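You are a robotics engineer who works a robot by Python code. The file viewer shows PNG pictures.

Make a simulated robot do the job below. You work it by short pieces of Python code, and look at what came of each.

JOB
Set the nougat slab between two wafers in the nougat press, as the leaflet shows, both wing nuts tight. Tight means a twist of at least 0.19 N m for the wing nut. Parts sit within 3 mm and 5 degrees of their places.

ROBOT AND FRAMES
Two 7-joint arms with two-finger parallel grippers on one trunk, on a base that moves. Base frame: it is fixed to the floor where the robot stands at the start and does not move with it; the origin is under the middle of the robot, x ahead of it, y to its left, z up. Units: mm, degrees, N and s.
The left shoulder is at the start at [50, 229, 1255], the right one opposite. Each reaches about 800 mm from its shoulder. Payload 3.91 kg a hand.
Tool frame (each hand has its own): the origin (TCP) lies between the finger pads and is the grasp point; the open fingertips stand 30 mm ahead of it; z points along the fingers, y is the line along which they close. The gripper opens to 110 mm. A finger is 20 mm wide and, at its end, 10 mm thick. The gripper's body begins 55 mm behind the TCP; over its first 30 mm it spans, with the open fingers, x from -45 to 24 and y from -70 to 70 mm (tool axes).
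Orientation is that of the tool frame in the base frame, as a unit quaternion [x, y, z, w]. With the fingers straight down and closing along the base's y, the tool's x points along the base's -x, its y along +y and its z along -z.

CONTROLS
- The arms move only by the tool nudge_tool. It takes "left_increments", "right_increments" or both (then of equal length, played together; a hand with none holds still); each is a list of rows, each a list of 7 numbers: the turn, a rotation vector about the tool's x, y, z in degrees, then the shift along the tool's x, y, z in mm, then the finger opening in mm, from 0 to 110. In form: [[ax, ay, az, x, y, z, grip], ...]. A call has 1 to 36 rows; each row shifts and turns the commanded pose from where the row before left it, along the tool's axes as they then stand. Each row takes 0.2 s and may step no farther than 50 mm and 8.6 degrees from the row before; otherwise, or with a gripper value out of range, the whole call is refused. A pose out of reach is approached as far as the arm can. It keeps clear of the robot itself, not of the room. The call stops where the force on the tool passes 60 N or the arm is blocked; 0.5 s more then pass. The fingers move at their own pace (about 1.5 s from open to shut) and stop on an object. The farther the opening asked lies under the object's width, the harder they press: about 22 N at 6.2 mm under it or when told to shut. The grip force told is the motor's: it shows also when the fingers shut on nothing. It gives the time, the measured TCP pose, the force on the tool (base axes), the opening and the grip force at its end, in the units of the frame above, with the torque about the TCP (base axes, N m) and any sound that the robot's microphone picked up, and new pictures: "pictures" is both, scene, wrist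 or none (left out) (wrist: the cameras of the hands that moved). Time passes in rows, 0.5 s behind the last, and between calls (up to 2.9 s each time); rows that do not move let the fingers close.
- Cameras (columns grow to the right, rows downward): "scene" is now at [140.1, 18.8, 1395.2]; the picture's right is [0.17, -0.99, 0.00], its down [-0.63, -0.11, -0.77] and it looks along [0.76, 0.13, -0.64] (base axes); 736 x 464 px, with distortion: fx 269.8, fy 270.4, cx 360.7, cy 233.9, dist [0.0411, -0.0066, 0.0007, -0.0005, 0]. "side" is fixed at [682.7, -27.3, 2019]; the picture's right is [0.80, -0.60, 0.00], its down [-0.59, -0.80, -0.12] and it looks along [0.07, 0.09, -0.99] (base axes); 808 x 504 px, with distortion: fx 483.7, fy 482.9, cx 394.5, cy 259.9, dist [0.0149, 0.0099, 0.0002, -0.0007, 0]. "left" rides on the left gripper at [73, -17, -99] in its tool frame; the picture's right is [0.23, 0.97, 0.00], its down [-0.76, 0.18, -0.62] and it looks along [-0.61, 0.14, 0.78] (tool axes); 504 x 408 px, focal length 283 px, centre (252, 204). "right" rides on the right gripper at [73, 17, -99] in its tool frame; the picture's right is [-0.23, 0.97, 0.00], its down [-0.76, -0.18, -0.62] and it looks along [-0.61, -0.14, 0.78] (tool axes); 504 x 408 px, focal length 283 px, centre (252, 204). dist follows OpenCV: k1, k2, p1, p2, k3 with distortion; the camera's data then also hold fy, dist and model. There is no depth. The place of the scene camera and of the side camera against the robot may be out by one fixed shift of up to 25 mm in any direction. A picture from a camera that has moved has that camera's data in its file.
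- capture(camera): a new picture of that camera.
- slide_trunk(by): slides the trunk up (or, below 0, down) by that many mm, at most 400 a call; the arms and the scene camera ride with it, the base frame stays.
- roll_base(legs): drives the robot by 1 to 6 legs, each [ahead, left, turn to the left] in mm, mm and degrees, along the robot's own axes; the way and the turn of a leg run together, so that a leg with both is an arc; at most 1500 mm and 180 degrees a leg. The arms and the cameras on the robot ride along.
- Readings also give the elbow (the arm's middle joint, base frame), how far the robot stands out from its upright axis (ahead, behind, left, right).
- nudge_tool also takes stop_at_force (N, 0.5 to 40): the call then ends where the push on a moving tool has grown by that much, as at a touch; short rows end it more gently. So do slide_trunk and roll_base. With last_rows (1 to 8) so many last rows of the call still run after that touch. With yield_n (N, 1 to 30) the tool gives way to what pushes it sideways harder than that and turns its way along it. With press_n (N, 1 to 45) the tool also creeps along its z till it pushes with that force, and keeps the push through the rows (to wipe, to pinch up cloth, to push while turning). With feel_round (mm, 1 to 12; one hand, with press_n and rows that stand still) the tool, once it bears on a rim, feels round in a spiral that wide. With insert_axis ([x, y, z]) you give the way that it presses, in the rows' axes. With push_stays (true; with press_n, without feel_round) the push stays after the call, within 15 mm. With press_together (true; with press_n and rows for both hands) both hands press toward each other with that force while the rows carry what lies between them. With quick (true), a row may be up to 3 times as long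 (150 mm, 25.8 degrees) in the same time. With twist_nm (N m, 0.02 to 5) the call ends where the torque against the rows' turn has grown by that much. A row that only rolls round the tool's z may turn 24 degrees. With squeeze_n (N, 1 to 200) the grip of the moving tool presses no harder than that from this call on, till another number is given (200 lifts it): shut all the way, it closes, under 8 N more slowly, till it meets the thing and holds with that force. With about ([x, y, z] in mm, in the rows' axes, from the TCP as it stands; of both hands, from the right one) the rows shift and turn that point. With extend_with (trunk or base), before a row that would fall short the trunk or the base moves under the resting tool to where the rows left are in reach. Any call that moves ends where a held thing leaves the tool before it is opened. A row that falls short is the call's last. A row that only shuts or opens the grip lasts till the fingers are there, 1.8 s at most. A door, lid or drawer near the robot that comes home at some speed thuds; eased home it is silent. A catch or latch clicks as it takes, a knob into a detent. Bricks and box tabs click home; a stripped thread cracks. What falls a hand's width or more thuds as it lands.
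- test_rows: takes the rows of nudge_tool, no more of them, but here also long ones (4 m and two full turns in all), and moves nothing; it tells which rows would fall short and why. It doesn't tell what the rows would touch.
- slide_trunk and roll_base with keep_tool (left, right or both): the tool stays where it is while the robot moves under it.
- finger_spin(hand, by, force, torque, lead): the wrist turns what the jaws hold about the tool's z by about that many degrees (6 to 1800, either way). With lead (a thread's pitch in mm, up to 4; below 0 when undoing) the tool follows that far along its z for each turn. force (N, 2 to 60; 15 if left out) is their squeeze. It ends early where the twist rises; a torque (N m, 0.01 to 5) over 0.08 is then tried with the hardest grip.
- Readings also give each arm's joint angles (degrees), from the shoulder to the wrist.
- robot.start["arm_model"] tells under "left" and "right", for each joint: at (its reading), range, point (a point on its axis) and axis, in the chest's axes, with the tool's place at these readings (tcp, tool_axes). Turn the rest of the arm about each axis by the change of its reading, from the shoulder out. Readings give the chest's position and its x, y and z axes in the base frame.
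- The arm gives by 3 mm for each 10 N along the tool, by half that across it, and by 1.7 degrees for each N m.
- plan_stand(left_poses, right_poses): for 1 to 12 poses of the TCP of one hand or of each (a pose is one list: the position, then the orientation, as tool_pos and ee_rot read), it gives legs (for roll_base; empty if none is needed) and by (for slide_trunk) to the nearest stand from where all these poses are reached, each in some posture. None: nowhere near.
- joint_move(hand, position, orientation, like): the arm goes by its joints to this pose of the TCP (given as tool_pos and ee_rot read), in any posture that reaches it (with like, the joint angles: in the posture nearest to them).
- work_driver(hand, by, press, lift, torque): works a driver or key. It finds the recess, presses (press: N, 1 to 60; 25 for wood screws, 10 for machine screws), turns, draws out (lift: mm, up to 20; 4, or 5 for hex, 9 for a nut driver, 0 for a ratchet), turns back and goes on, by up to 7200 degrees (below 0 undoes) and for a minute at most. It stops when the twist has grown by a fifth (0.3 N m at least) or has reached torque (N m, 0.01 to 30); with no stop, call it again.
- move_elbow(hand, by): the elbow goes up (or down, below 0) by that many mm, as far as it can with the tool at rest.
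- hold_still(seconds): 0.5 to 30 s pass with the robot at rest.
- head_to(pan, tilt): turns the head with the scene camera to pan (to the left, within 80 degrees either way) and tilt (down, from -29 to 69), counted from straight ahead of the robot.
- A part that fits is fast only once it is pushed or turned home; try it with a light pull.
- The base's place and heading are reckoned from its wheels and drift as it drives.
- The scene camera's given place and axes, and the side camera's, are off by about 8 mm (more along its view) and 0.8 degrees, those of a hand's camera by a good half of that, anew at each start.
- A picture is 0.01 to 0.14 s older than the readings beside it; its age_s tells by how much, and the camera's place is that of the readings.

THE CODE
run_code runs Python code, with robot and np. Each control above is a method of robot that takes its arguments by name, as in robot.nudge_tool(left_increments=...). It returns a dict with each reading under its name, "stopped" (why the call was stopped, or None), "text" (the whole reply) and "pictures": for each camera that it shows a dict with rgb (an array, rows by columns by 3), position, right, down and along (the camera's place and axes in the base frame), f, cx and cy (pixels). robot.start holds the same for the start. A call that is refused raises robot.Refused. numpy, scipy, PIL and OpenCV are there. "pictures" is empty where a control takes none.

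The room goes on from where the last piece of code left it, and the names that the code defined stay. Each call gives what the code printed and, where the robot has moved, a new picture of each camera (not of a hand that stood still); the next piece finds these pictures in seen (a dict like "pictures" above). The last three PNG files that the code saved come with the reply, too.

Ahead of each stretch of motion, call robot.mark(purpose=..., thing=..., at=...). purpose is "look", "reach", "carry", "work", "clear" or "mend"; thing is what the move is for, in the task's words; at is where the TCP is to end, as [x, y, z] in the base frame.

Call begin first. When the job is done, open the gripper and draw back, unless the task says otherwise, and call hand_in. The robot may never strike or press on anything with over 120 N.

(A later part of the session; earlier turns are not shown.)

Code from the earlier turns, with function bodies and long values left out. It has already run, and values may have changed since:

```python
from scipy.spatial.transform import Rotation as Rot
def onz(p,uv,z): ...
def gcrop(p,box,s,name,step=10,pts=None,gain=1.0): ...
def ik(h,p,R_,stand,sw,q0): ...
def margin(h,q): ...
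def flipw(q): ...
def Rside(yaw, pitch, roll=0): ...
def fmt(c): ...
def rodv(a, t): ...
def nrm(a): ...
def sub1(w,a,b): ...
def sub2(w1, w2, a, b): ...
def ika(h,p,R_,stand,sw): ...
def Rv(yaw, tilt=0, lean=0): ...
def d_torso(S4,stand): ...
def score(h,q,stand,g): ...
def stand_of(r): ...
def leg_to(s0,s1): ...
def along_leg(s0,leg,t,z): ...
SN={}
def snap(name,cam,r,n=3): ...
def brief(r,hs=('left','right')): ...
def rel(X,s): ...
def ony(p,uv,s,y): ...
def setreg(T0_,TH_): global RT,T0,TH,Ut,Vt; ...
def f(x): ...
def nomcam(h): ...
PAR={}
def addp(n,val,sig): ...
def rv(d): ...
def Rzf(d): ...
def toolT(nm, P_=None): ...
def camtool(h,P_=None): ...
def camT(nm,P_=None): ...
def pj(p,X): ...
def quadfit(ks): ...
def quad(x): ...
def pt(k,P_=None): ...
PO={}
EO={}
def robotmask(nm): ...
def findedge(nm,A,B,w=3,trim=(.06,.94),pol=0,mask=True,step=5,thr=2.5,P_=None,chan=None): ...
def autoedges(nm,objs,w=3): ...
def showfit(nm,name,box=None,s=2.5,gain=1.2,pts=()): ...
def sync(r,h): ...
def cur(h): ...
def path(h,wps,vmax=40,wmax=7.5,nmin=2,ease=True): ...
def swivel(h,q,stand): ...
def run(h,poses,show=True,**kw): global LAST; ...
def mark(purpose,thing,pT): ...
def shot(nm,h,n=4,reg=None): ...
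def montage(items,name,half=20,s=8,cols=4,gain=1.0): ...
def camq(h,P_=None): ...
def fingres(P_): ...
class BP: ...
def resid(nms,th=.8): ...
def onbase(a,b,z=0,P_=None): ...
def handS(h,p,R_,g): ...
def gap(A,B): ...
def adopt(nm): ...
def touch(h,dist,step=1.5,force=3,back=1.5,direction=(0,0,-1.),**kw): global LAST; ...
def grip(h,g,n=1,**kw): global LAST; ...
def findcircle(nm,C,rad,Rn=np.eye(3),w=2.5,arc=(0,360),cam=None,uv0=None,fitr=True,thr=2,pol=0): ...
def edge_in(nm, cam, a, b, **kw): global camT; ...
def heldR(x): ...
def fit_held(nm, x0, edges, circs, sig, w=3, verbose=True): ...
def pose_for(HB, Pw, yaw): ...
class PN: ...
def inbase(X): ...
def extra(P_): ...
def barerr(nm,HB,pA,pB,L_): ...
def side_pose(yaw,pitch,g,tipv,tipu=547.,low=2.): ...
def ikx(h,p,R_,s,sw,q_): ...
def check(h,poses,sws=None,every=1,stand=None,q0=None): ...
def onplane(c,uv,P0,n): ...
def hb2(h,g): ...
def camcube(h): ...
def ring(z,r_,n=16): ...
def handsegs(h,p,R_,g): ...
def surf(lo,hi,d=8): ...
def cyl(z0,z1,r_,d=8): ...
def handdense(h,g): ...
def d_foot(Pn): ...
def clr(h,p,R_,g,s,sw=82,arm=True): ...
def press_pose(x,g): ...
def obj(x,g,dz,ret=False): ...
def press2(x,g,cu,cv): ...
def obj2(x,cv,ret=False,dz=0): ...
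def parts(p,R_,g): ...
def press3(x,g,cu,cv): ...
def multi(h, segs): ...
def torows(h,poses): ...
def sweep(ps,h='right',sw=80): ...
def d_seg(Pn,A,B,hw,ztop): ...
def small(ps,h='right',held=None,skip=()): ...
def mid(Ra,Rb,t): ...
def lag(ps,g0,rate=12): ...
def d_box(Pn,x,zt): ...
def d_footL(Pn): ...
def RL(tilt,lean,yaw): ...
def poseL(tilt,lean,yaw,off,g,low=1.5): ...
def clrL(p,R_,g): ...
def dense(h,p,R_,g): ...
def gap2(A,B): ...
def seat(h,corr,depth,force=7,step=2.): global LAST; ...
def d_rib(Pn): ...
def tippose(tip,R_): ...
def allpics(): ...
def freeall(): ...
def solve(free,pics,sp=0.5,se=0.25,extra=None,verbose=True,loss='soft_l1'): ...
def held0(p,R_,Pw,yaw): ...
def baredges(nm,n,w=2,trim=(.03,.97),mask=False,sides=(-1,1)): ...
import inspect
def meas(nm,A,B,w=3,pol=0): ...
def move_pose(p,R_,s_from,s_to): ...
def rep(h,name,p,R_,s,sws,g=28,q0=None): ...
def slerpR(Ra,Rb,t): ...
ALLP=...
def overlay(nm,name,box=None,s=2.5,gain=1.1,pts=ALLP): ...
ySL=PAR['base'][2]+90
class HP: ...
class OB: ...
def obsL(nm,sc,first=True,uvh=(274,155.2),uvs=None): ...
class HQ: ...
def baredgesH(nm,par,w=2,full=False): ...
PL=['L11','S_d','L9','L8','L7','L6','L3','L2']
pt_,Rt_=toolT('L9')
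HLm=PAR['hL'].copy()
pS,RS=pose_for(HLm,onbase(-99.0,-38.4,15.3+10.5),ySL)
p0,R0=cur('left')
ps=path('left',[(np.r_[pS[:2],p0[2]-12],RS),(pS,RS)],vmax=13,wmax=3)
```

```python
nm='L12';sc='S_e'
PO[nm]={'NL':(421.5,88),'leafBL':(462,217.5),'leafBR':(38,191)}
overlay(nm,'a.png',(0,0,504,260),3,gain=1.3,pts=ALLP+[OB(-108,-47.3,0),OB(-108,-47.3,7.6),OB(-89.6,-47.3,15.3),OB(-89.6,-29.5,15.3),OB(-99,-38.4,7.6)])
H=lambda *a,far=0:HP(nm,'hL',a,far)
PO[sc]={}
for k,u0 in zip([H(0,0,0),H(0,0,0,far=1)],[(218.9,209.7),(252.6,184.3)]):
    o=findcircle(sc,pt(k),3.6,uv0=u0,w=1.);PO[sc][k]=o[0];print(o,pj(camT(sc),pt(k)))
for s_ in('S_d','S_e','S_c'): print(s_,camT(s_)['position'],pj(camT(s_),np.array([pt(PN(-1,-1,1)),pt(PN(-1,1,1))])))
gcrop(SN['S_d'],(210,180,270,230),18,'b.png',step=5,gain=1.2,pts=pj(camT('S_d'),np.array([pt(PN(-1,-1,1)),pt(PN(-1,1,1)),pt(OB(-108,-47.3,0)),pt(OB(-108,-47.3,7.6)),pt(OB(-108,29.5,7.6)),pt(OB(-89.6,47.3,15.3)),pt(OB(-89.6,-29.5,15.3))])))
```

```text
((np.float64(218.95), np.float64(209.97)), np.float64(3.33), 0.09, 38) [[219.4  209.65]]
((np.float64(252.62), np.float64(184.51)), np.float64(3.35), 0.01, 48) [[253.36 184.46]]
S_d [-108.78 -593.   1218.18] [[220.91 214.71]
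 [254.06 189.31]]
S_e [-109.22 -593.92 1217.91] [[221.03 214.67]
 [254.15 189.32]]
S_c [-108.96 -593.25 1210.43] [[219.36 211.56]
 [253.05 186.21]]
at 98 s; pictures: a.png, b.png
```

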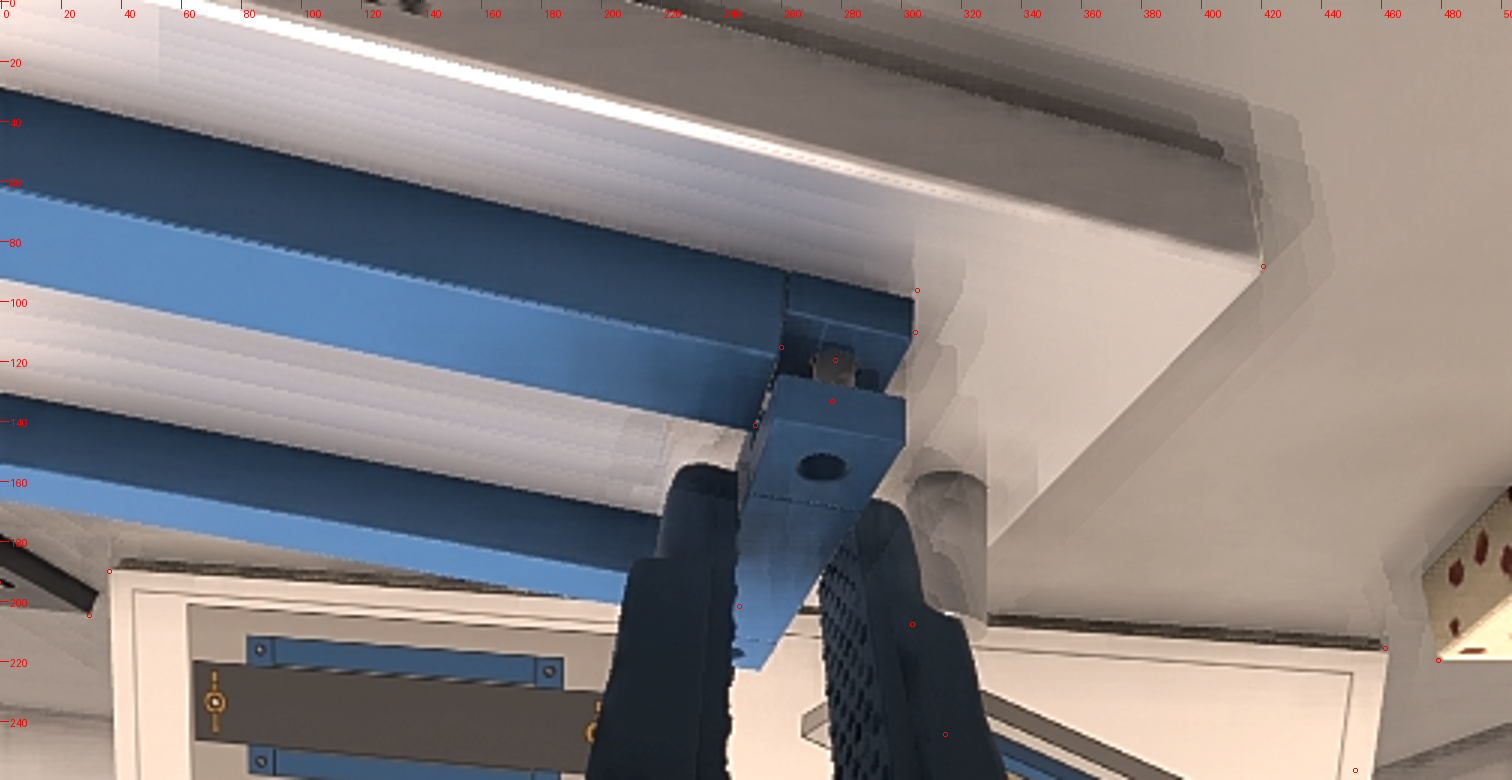

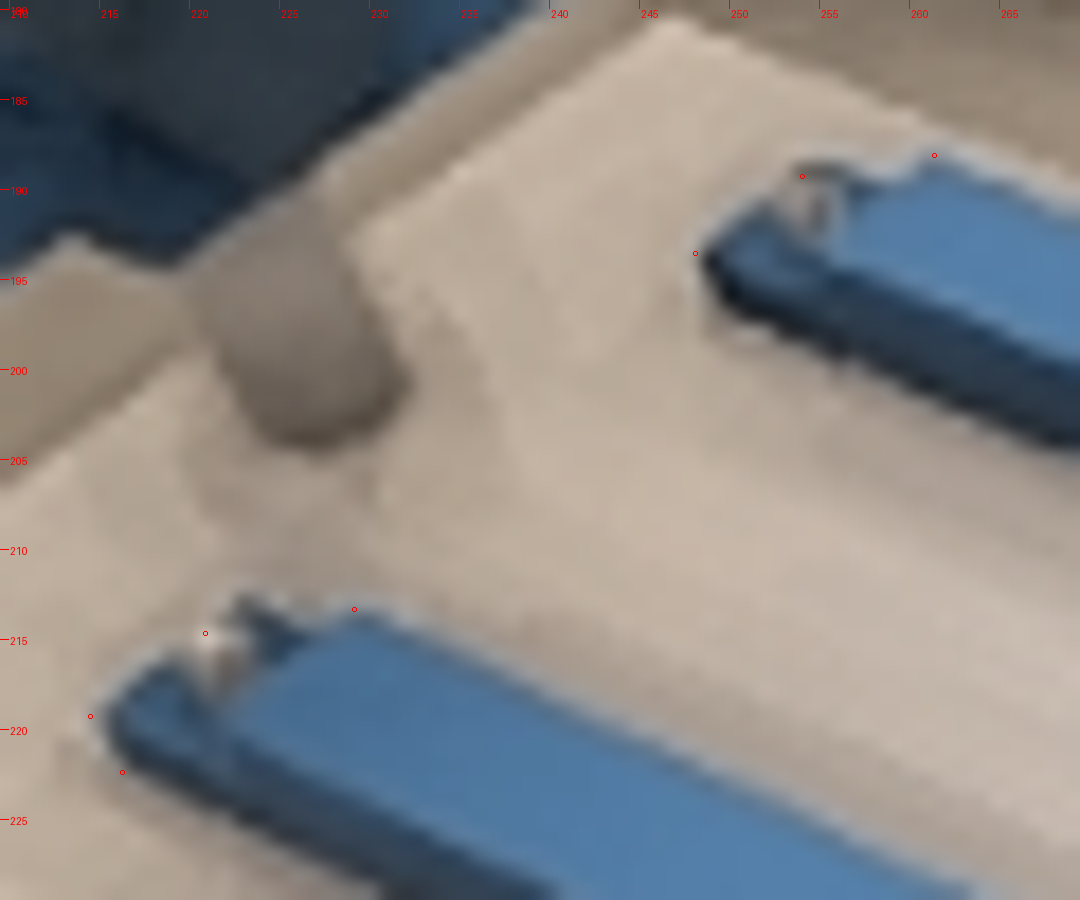

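```python
addp('lb',[-38.37,38.37,-108.0,-89.6],[.4,.4,.5,.5])
class LB:
    def __init__(s,*a): s.k=a
    def __hash__(s): return hash(s.k)
    def __eq__(s,o): return isinstance(o,LB) and s.k==o.k
    def __repr__(s): return 'LB%s'%(s.k,)
    def __call__(s,P_):
        i,a,sb,h=s.k;x=P_['lb'];a={'e':x[2],'s':x[3]}.get(a,a);return onbase(a,x[i]+sb*P_['bd'][0],h*P_['bar'][3],P_=P_)
def longedges(nm,w,scene=False):
    L=[(LB(i,-85,sb,h),LB(i,60,sb,h)) for i in(0,1) for sb,h in((1,1),(-1,1),(-1,0))]
    if not scene: L+=[(LB(0,'e',-1,0),LB(0,'e',-1,.5)),(LB(0,'e',-1,.5),LB(0,'e',0.3,.5)),(LB(0,'s',-1,1),LB(0,'s',1,1))]
    E=[findedge(nm,A,B,w=w,mask=i<6,step=5 if i<6 else 3) for i,(A,B) in enumerate(L)];print(nm,[0 if e is None else len(e[2]) for e in E]);return [e for e in E if e]
nm='L12';H=lambda *a,far=0:HP(nm,'hL',a,far)
PO[nm]={'NL':(421,88.5),LB(0,'e',-1,0):(304.2,98.8),LB(0,'s',-1,1):(258.5,118)};EO[nm]=[]
solve(['n_L12'],[nm],verbose=['n_L12'])
PO[nm]={H(0,0,0):findcircle(nm,pt(H(0,0,0)),3.6,uv0=(274,155.2),w=1.5)[0],HQ(nm,'hL',-1,1,0,1):(252.7,222.5)}
for it in range(2):
    EO[nm]=longedges(nm,2)+baredgesH(nm,'hL')+[findedge(nm,'NL','FL',w=2.5,trim=(.05,.55))]
    EO['L11']=longedges('L11',2)+baredgesH('L11','hL')+[findedge('L11','NL','FL',w=2.5,trim=(.05,.55))]
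    for s_ in('S_d','S_e'): EO[s_]=autoedges(s_,['base','plate','wF','wN'],2)+longedges(s_,1.5,True)
    PL=['L12','S_e','L11','S_d','L9','L8','L7','L6','L3','L2']
    solve(['hL','bd','sL','lb']+['n_'+k for k in PL],PL,sp=.25,verbose=['n_L12','n_S_e','hL','bd','lb'])
resid(['L12','S_e','L11','S_d'],.3)
barerr('L12',PAR['hL'],PN(-1,-1,1),PN(-1,1,1),PAR['bar'][1])
c=camT('L12');print([inbase(onplane(c,u,onbase(0,-38.4,0),Rzf(PAR['base'][2])[:,1])) for u in[(270.6,124),(284.6,124)]])
showfit('L12','a.png',(100,60,420,240),4.5,1.4)
```

```text
cost 4.7 n 12
n_L12 [ 0.2   0.4  -1.32  0.01 -0.   -0.02] +- [0.34 0.21 0.38 0.06 0.06 0.06]
L12 [29, 0, 0, 19, 0, 0, 5, 6, 7]
L12 [11, 12, 7, 8, 7, 0, 5]
L11 [40, 0, 0, 34, 0, 0, 4, 7, 9]
L11 [12, 9, 6, 8, 7, 3, 5]
S_d [13, 0, 0, 13, 0, 0]
S_e [11, 0, 0, 12, 0, 0]
cost 226.6 n 1279
hL [22.6   0.1  12.15 -0.28 28.31  2.03] +- [0.18 0.08 0.35 0.12 0.19 0.4 ]
bd [8.86 8.99 7.3 ] +- [0.03 0.12 0.06]
lb [ -37.85   38.82 -107.86  -89.44] +- [0.14 0.2  0.1  0.14]
n_L12 [-0.52 -0.17 -0.33  0.04 -0.    0.  ] +- [0.32 0.2  0.21 0.05 0.05 0.06]
n_S_e [ 0.24  0.98  0.22 -0.07  0.01 -0.06] +- [0.25 0.33 0.29 0.03 0.04 0.03]
L12 [28, 0, 0, 19, 0, 0, 5, 6, 5]
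L12 [11, 12, 7, 8, 7, 4, 4]
L11 [40, 0, 0, 34, 0, 0, 3, 6, 8]
L11 [12, 9, 6, 8, 7, 3, 4]
S_d [13, 0, 0, 13, 0, 0]
S_e [11, 0, 0, 12, 0, 0]
cost 217.0 n 1260
hL [22.68  0.08 12.07 -0.39 28.23  2.48] +- [0.18 0.08 0.34 0.12 0.2  0.38]
bd [8.87 9.04 7.23] +- [0.03 0.13 0.06]
lb [ -37.96   38.65 -107.89  -89.47] +- [0.14 0.2  0.1  0.14]
n_L12 [-0.58 -0.13 -0.37  0.03 -0.    0.01] +- [0.32 0.19 0.22 0.05 0.05 0.06]
n_S_e [ 0.16  0.99  0.25 -0.09  0.01 -0.03] +- [0.24 0.32 0.28 0.03 0.04 0.03]
L12 {HQ(-1, 1, 0, 1): [0.2, 0.6]} [0.03, 0.01, 0.05, -0.03, 0.08, -0.11, 0.3, 0.1, 0.02, 0.09, 1.02, 0.09, -0.04]
S_e {HP((0, 0, 0), 1): [0.5, 0.2]} [0.07, -0.05, 0.02, -0.07, -0.06, -0.03, 0.06, -0.12, 0.03, -0.04, -0.02, 0.02, 0.08, -0.03]
L11 {PN(-1, -1, 1): [0.4, 0.1], PN(-1, 0, 2): [0.8, 0.5], 'leafBL': [-0.5, 0.5], 'leafBR': [-1.0, 0.6], 'plH1': [0.7, -0.0], HP((0, 0, 0), 0): [-0.3, -0.3], HQ(-1, 1, 0, 1): [0.2, 0.6]} [-0.08, 0.06, -0.19, 0.09, -0.01, -0.25, 0.34, 0.1, -0.01, 0.22, 0.14, 0.07, 0.22]
S_d {HP((0, 0, 0), 1): [0.4, 0.2]} [0.03, 0.0, 0.01, -0.04, -0.07, -0.03, 0.06, -0.11, 0.04, -0.05, -0.01, 0.03, 0.06, -0.04]
near hole - pin [ 0.46  0.66 10.09] far hole - pin [ 1.01  0.64 10.51]
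[array([-95.96, -38.4 ,  10.  ]), array([-102.22,  -38.4 ,    8.37])]
at 98 s; pictures: a.png
```

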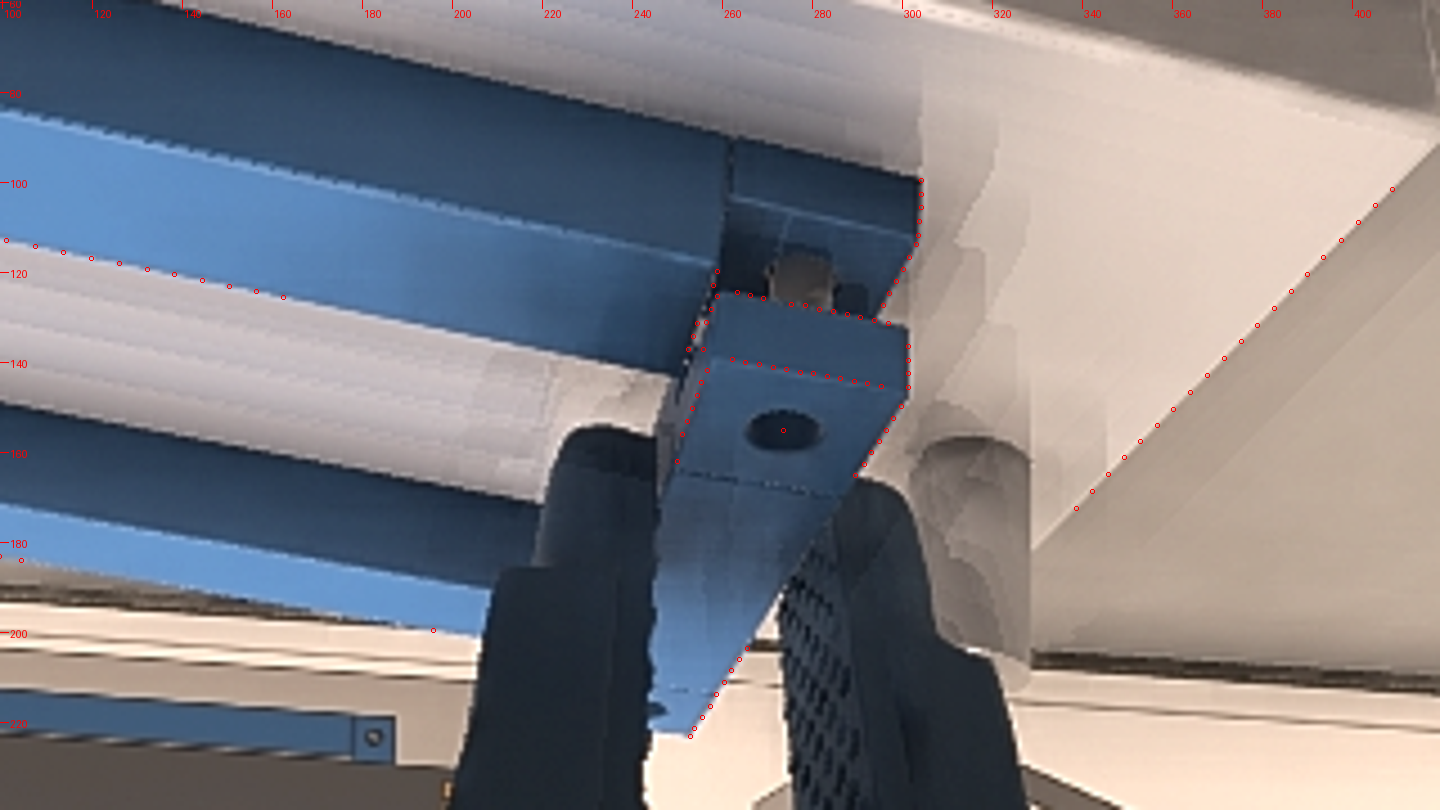

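```python
c=camT('L12');P_=[]
for i in(0,1):
    for sb,h in((1,1),(-1,1),(-1,0)):
        A,B=LB(i,-85,sb,h),LB(i,0,sb,h);P_+=list(pj(c,np.linspace(pt(A),pt(B),12)))
        e=findedge('L12',A,B,w=2.5,mask=False);print(i,sb,h,None if e is None else (len(e[2]),((pj(c,pt(A)+e[2][:,None]*(pt(B)-pt(A)))-e[3])*e[4]).sum(1).mean().round(2)))
gcrop(c,(60,40,320,210),5.5,'a.png',step=20,pts=P_,gain=1.4)
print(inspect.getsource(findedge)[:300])
```

```text
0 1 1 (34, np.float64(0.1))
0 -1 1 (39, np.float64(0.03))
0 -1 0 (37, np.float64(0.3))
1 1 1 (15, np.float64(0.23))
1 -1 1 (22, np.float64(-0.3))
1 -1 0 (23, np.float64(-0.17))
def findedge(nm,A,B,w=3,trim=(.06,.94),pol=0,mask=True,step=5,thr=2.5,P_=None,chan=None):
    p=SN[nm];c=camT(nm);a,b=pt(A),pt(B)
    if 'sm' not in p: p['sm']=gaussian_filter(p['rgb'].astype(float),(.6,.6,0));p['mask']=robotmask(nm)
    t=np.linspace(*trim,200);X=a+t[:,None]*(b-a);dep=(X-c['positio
at 98 s; pictures: a.png
```

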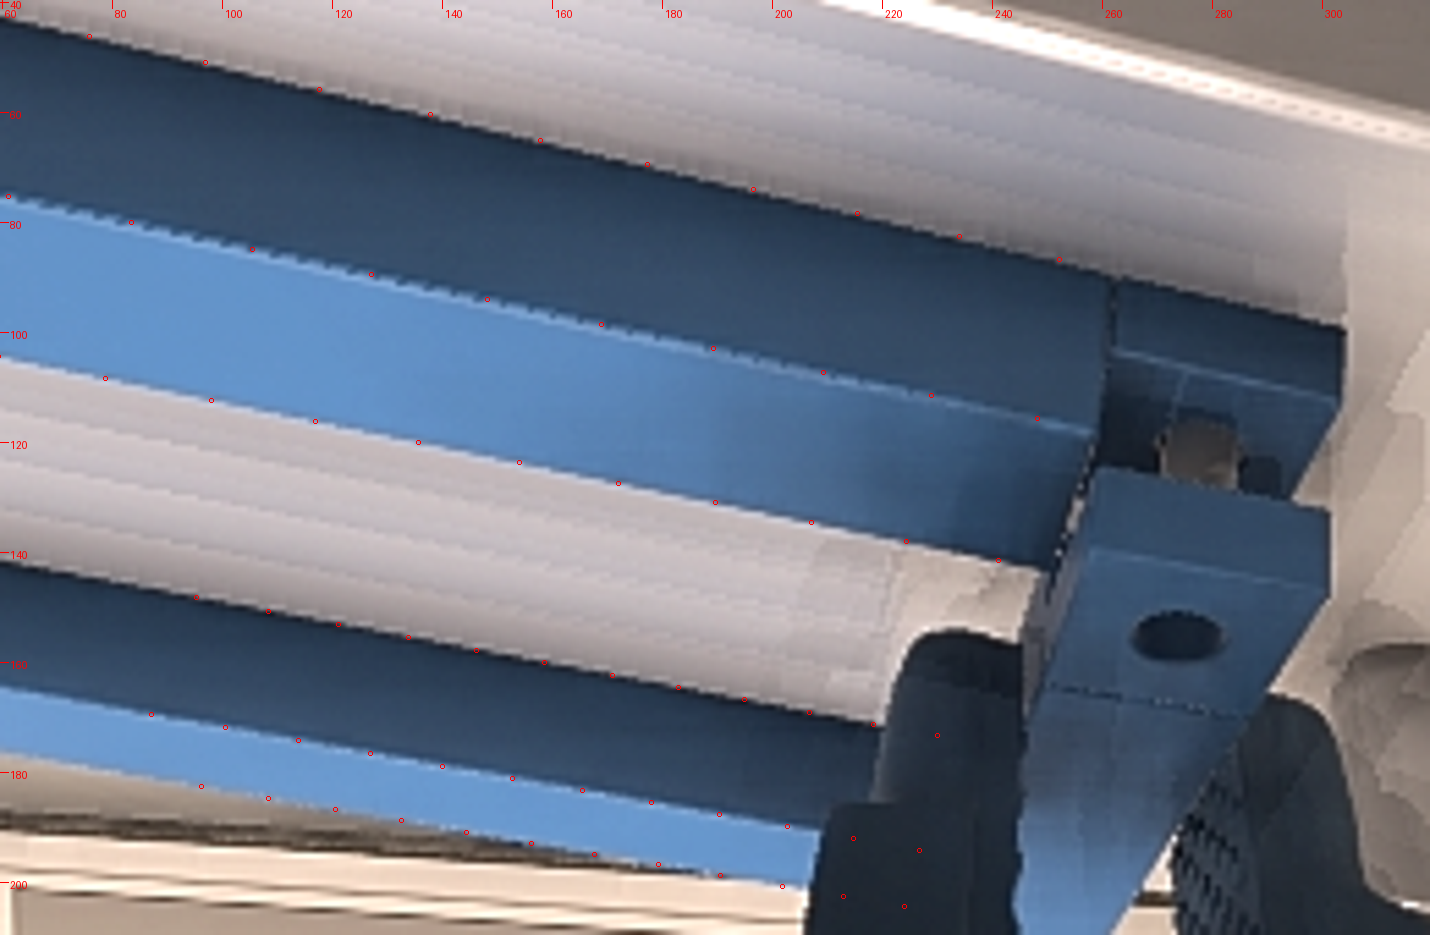

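```python
p_,R_=toolT('L12');Rb=R_@heldR(PAR['hL']);print('bar rot vs level',np.degrees(Rot.from_matrix(Rv(ySL).T@Rb).as_rotvec()))
adopt('L12')
HLm=PAR['hL'].copy();HLm[5]=1.8;HLm[3]=-.25
pS,RS=pose_for(HLm,onbase(-99.25,-38.2,15.3+10.0),ySL);p0,R0=cur('left');print(pS-p0,np.degrees(Rot.from_matrix(RS@R0.T).as_rotvec()))
ps=[(pS,RS,0),(pS+[0,0,-.5],RS,0)]+[(pS+[0,0,-z],RS,0) for z in (2,3.5,5,7,9,10.5,11.7)]
r=run('left',ps,stop_at_force=10)
shot('L13','left');shot('S_f','scene',8)
gcrop(SN['L13'],(200,90,380,250),6.5,'a.png',step=10,gain=1.5)
gcrop(SN['S_f'],(195,165,285,240),13,'b.png',step=10,gain=1.2)
```

```text
bar rot vs level [ 1.95 -0.31  0.42]
adopt shift [ 0.66 -0.42 -0.57] [-0.39 -0.11 -0.32]
[-0.32  0.28  0.1 ] [1.3  0.05 0.39]
t 101.0 stopped stopped in row 9 (left hand): the force on the tool changed by as much as was asked; the commanded pose now lies on the row's line, as far along as the tool got stand [-246.  -642.6   17.9 1105.3]
left tcpT [ 146.8 -277.2  924.6] q [40.6, 46.1, -29.9, 116.4, 56.9, -92.6, 14.2] elbowT [-186. -153.  948.] open 17.1 gf 21.9 F [-2.3, 0.0, -1.2] M [0.0, 0.08, 0.02]
["left joints allow a turn about the tool's z of: [190.0, -180.0]", 'stops so far: 1', "stopped in row 9 (left hand): the force on the tool changed by as much as was asked; the commanded pose now lies on the row's line, as far along as the tool got"]
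   err [0.1 0.3 7.6] [ 0.   -0.43  0.02] swivel 53.0
at 101 s; pictures: scene, left, side, a.png, b.png
```

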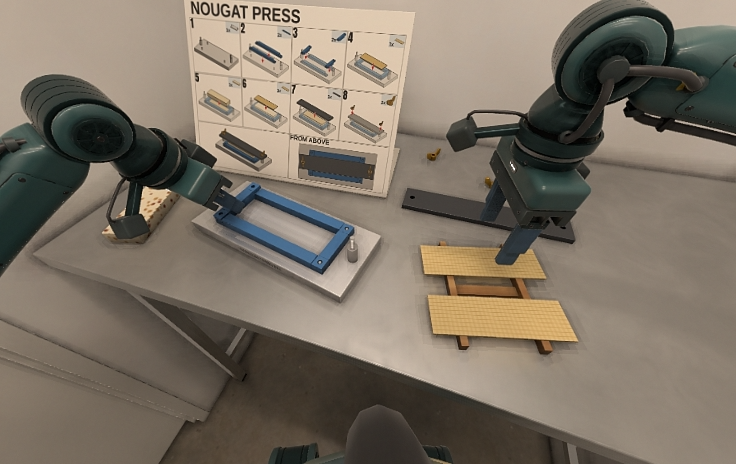

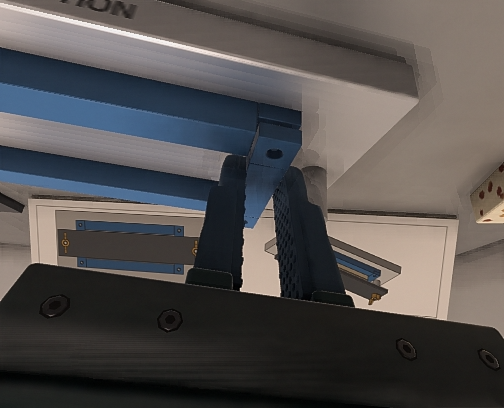

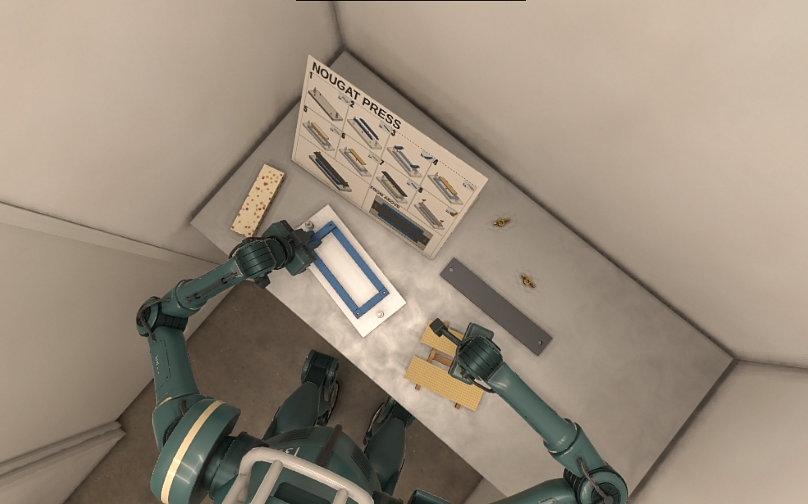

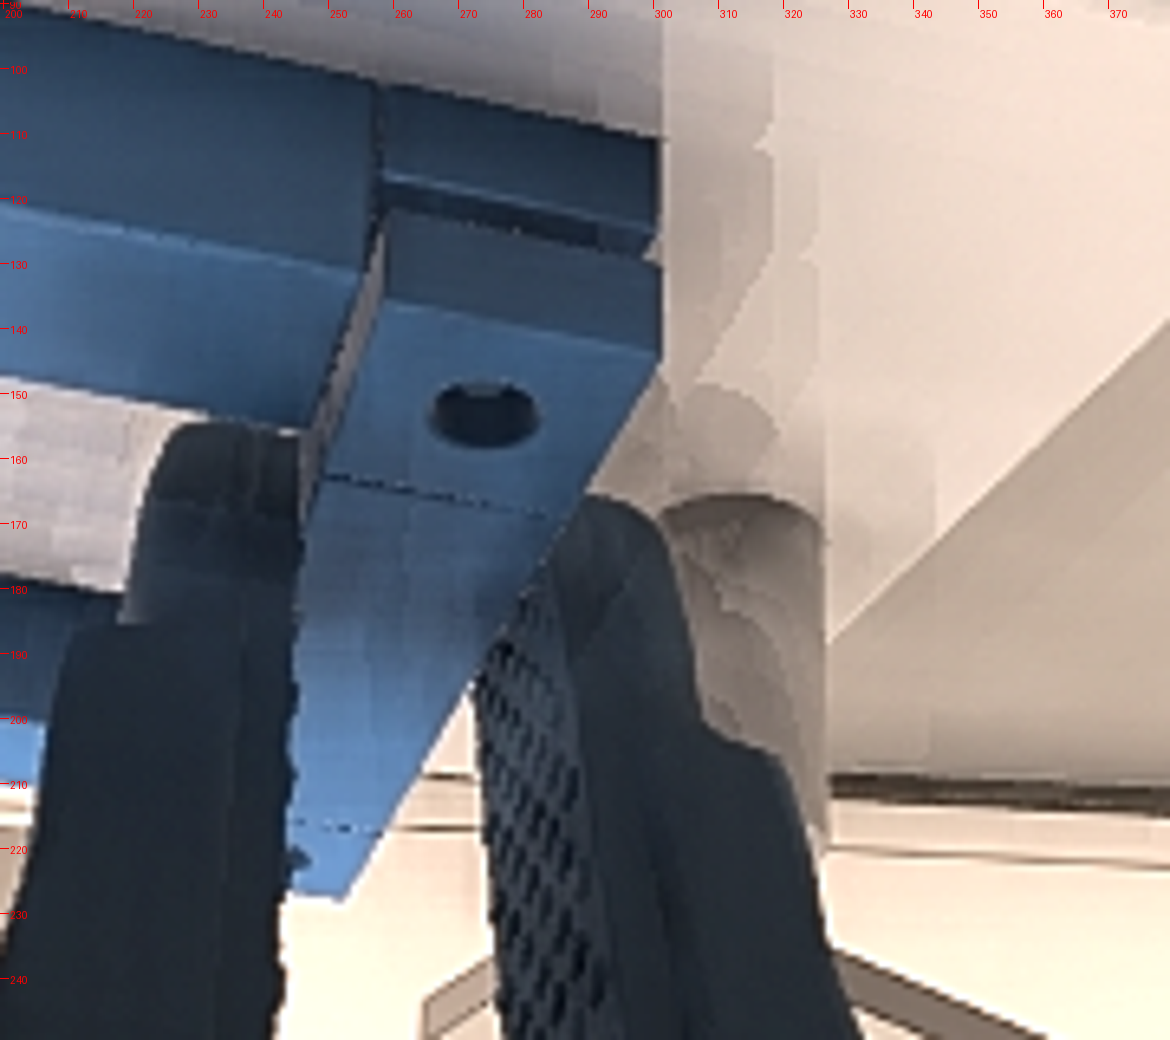

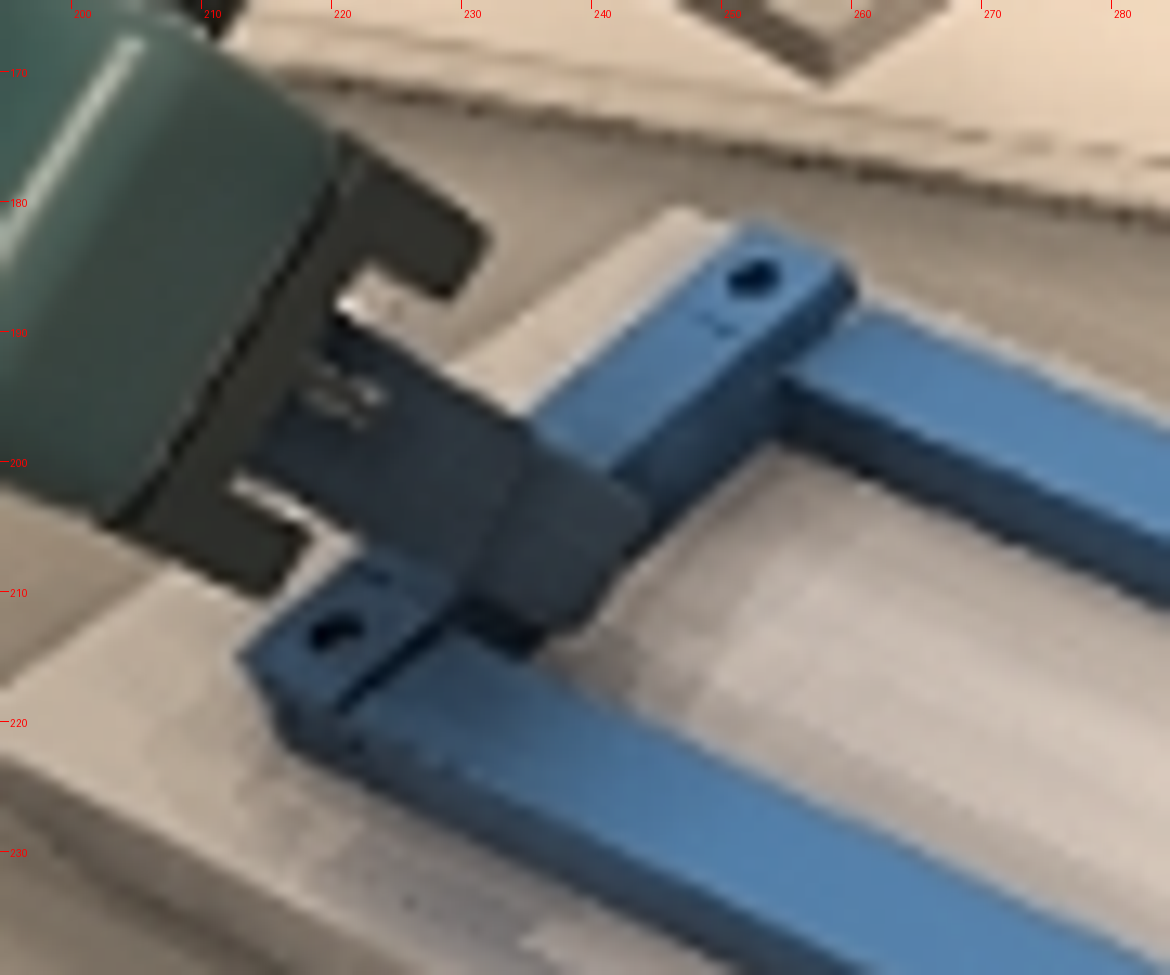

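```python
addp('hL2',PAR['hL']+[0,0,0,0,-3.5,0],[1,.3,1,.6,2,1.5])
def longedges(nm,w,scene=False,amin=(-85,-85)):
    L=[(LB(i,amin[i],sb,h),LB(i,60,sb,h)) for i in(0,1) for sb,h in((1,1),(-1,1),(-1,0))]
    if not scene: L+=[(LB(0,'e',-1,0),LB(0,'e',-1,.5)),(LB(0,'s',-1,1),LB(0,'s',1,1))]
    E=[findedge(nm,A,B,w=w,mask=False,step=5 if i<6 else 3) for i,(A,B) in enumerate(L)];print(nm,[0 if e is None else len(e[2]) for e in E]);return [e for e in E if e]
nm='L13';sc='S_f';H=lambda *a,far=0:HP(nm,'hL2',a,far)
PO[nm]={'NL':(418.5,99),LB(0,'e',-1,0):(301,110.5),LB(0,'s',-1,1):(255,131.3),H(0,0,0):(274,153.2),HQ(nm,'hL2',-1,1,0,1):(252.3,228.2)};EO[nm]=[]
solve(['n_L13','hL2'],[nm],verbose=['n_L13','hL2'])
PO[nm]={H(0,0,0):findcircle(nm,pt(H(0,0,0)),3.6,uv0=(274,153.2),w=1.5)[0],HQ(nm,'hL2',-1,1,0,1):(252.3,228.2)}
PO[sc]={}
for k,u0 in zip([H(0,0,0),H(0,0,0,far=1)],[(220.3,213),(252.5,185.7)]):
    o=findcircle(sc,pt(k),3.6,uv0=u0,w=1.);PO[sc][k]=o[0];print(o)
del PO[sc][H(0,0,0)]
for it in range(2):
    EO[nm]=longedges(nm,2,amin=(-70,-55))+baredgesH(nm,'hL2')+[findedge(nm,'NL','FL',w=2.5,trim=(.05,.55))]
    EO['L12']=longedges('L12',2,amin=(-85,-60))+baredgesH('L12','hL')+[findedge('L12','NL','FL',w=2.5,trim=(.05,.55))]
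    EO['L11']=longedges('L11',2)+baredgesH('L11','hL')+[findedge('L11','NL','FL',w=2.5,trim=(.05,.55))]
    for s_ in('S_d','S_e','S_f'): EO[s_]=autoedges(s_,['base','plate','wF','wN'],2)+longedges(s_,1.5,True,amin=(-70,-70))
    PL=['L13','S_f','L12','S_e','L11','S_d']
    solve(['hL','hL2','bd','lb']+['n_'+k for k in PL],PL,sp=.25,verbose=['n_L13','n_S_f','hL','hL2','bd','lb'] if it else [])
resid(PL,.3)
barerr('L13',PAR['hL2'],PN(-1,-1,1),PN(-1,1,1),PAR['bar'][1]);barerr('L12',PAR['hL'],PN(-1,-1,1),PN(-1,1,1),PAR['bar'][1])
c=camT('L11');print('far shoulder',[inbase(onz(c,u,897.3)) for u in[(238.4,139.6),(235.3,152.3)]],[inbase(onz(c,u,889.6)) for u in[(240.5,131.3),(237.3,145.6)]],'far pin',inbase(onplane(c,(245.8,143),onbase(0,38.4,0),Rzf(PAR['base'][2])[:,1])))
gcrop(SN['L11'],(228,120,268,160),25,'a.png',step=5,gain=1.7,pts=pj(c,np.array([onbase(-99.12+d,38.37,z) for d in(-3,3) for z in(7.6,13.5)]+[pt(LB(1,'s',s_,1)) for s_ in(-1,1)])))
```

```text
cost 6.3 n 22
n_L13 [ 0.67 -0.31 -1.73  0.01 -0.   -0.01] +- [0.37 0.24 0.38 0.06 0.06 0.06]
hL2 [23.41  0.05 12.47 -0.32 25.08  2.6 ] +- [0.49 0.21 0.9  0.35 0.37 1.34]
((np.float64(220.29), np.float64(213.08)), np.float64(3.22), 0.07, 48)
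((np.float64(252.51), np.float64(185.95)), np.float64(3.55), 0.11, 48)
L13 [31, 33, 34, 27, 30, 31, 5, 7]
L13 [10, 12, 8, 8, 7, 4, 4]
L12 [38, 42, 42, 28, 32, 33, 5, 0]
L12 [10, 12, 7, 8, 6, 3, 4]
L11 [43, 23, 10, 34, 37, 36, 4, 8]
L11 [12, 11, 6, 8, 7, 3, 4]
S_d [12, 13, 12, 12, 12, 12]
S_e [12, 13, 12, 12, 12, 12]
S_f [12, 13, 12, 12, 12, 12]
L13 [31, 32, 34, 27, 30, 31, 5, 7]
L13 [10, 12, 8, 8, 7, 4, 4]
L12 [38, 41, 42, 30, 32, 34, 5, 5]
L12 [10, 12, 7, 8, 7, 3, 4]
L11 [43, 23, 10, 34, 37, 36, 3, 8]
L11 [12, 12, 7, 8, 7, 4, 4]
S_d [12, 13, 12, 12, 12, 12]
S_e [12, 13, 12, 12, 12, 12]
S_f [12, 13, 12, 12, 12, 12]
cost 154.9 n 1576
hL [22.68  0.03 11.98 -0.61 28.31  3.07] +- [0.17 0.07 0.3  0.13 0.2  0.4 ]
hL2 [23.15  0.02 12.8  -0.26 25.13  1.95] +- [0.23 0.09 0.42 0.13 0.17 0.52]
bd [8.9  9.23 7.04] +- [0.02 0.16 0.06]
lb [ -37.86   38.79 -107.88  -89.43] +- [0.1  0.13 0.09 0.1 ]
n_L13 [ 0.15 -0.8  -1.57  0.04  0.01  0.01] +- [0.19 0.14 0.14 0.05 0.05 0.05]
n_S_f [ 0.17  0.68  0.03 -0.05 -0.01 -0.03] +- [0.23 0.33 0.28 0.03 0.04 0.03]
L13 {} [0.04, 0.02, -0.01, 0.26, -0.08, -0.15, 0.04, 0.02, 0.06, 0.04, 0.12, -0.02, 0.09, 0.12, 0.22, -0.07]
S_f {HP((0, 0, 0), 1): [0.3, 0.2]} [0.0, 0.0, -0.01, -0.0, -0.05, -0.02, 0.06, -0.04, 0.04, -0.01, -0.01, 0.02, 0.08, 0.01, -0.11, -0.03, 0.05, 0.0]
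L12 {HP((0, 0, 0), 0): [-0.4, -0.2], HQ(-1, 1, 0, 1): [0.3, 0.4]} [0.0, -0.03, 0.08, 0.21, -0.12, -0.12, 0.06, -0.04, 0.01, 0.15, 0.19, 0.04, 0.19, 1.27, 0.14, -0.02]
S_e {HP((0, 0, 0), 0): [0.0, 0.3], HP((0, 0, 0), 1): [0.3, 0.3]} [1.08, -0.0, -0.02, -0.0, -0.08, -0.06, -0.04, 0.05, -0.06, 0.04, -0.03, -0.01, 0.04, 0.11, 0.04, 0.0, 0.0, 0.07, 0.01]
L11 {PN(-1, -1, 1): [0.5, -0.0], PN(-1, 0, 2): [0.8, 0.4], 'leafBL': [-0.6, 0.5], 'leafBR': [-0.9, 0.7], 'plH1': [0.8, 0.0], HP((0, 0, 0), 0): [-0.4, -0.3], HQ(-1, 1, 0, 1): [0.3, 0.4]} [-0.15, -0.08, 0.08, 0.0, 0.01, 0.1, -0.16, 0.01, -0.1, 0.22, 0.12, -0.02, 0.29, 0.79, 0.14, 0.27]
S_d {HP((0, 0, 0), 1): [0.3, 0.2]} [0.0, 0.01, 0.01, -0.03, -0.05, -0.03, 0.06, -0.08, 0.04, -0.03, -0.01, 0.03, 0.06, 0.02, -0.03, -0.05, 0.02, -0.05]
near hole - pin [ 0.06 -0.06  2.99] far hole - pin [ 0.07 -0.22  7.59]
near hole - pin [ 0.61  0.4  10.35] far hole - pin [ 1.07  0.38 10.66]
far shoulder [array([-89.07,  29.4 ,  15.25]), array([-89.26,  45.97,  15.25])] [array([-89.65,  29.55,   7.55]), array([-90.08,  47.73,   7.55])] far pin [-95.55  38.4   10.23]
at 101 s; pictures: a.png
```

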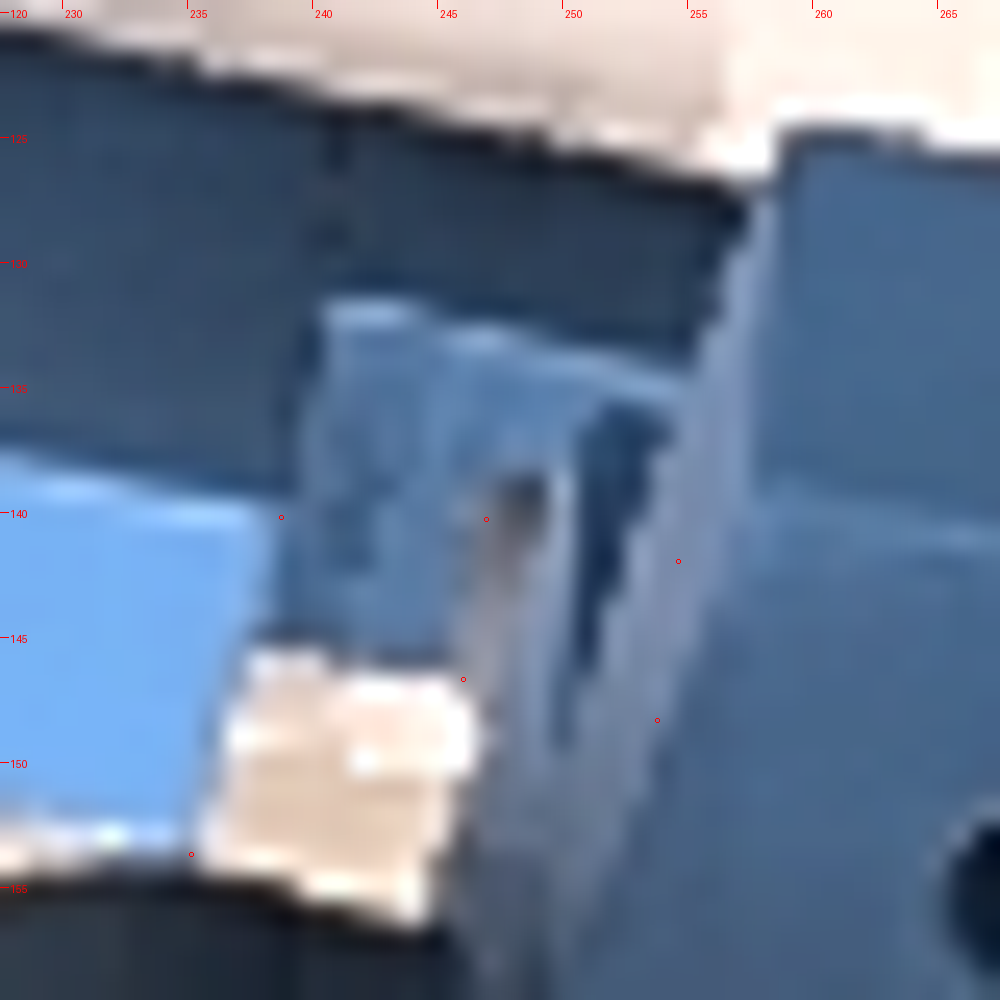

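```python
adopt('L13')
HL2=PAR['hL2'].copy();p0,R0=cur('left');Hn=p0+R0@HL2[:3];print(inbase(Hn))
tg=onbase(-99.0,-38.65,inbase(Hn)[2]);yaw2=ySL-0.35
pE,RE=pose_for(HL2,tg,yaw2)
print('far hole then',inbase(pE+RE@(HL2[:3]+heldR(HL2)@[-76.7,0,0])),np.degrees(Rot.from_matrix(RE@R0.T).as_rotvec()))
w=Rot.from_matrix(RE@R0.T).as_rotvec();Ry=Rot.from_rotvec([0,0,w[2]]).as_matrix()@R0
at=lambda R_,z:(tg+[0,0,z]-R_@HL2[:3],R_,0)
ps=[at(Ry,0),at(slerpR(Ry,RE,.3),0),at(slerpR(Ry,RE,.65),0),at(RE,0),at(RE,-1.5),at(RE,-3),at(RE,-4.2),at(RE,-5)]
mark('mend','short bar',ps[-2][0])
r=run('left',ps,stop_at_force=12)
shot('L14','left');shot('S_g','scene',8)
gcrop(SN['L14'],(200,90,380,250),6.5,'a.png',step=10,gain=1.5)
gcrop(SN['S_g'],(195,165,285,240),13,'b.png',step=10,gain=1.2)
```

```text
adopt shift [-0.43 -0.43 -2.23] [0.04 0.07 0.05]
[-99.05 -38.43  18.02]
far hole then [-98.53  38.05  18.02] [ 0.72  3.36 -0.34]
t 102.8 stopped None stand [-246.  -642.8   17.9 1105.4]
left tcpT [ 148.5 -278.9  920.2] q [43.1, 44.7, -32.0, 114.3, 57.3, -96.1, 13.8] elbowT [-171. -159.  953.] open 17.1 gf 21.9 F [1.6, 0.2, 3.5] M [-0.03, 0.02, 0.02]
["left joints allow a turn about the tool's z of: [190.0, -170.0]", 'stops so far: 1']
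   err [ 1.  -0.9  3.7] [ 0.4   0.16 -0.04] swivel 53.0
at 103 s; pictures: scene, left, side, a.png, b.png
```

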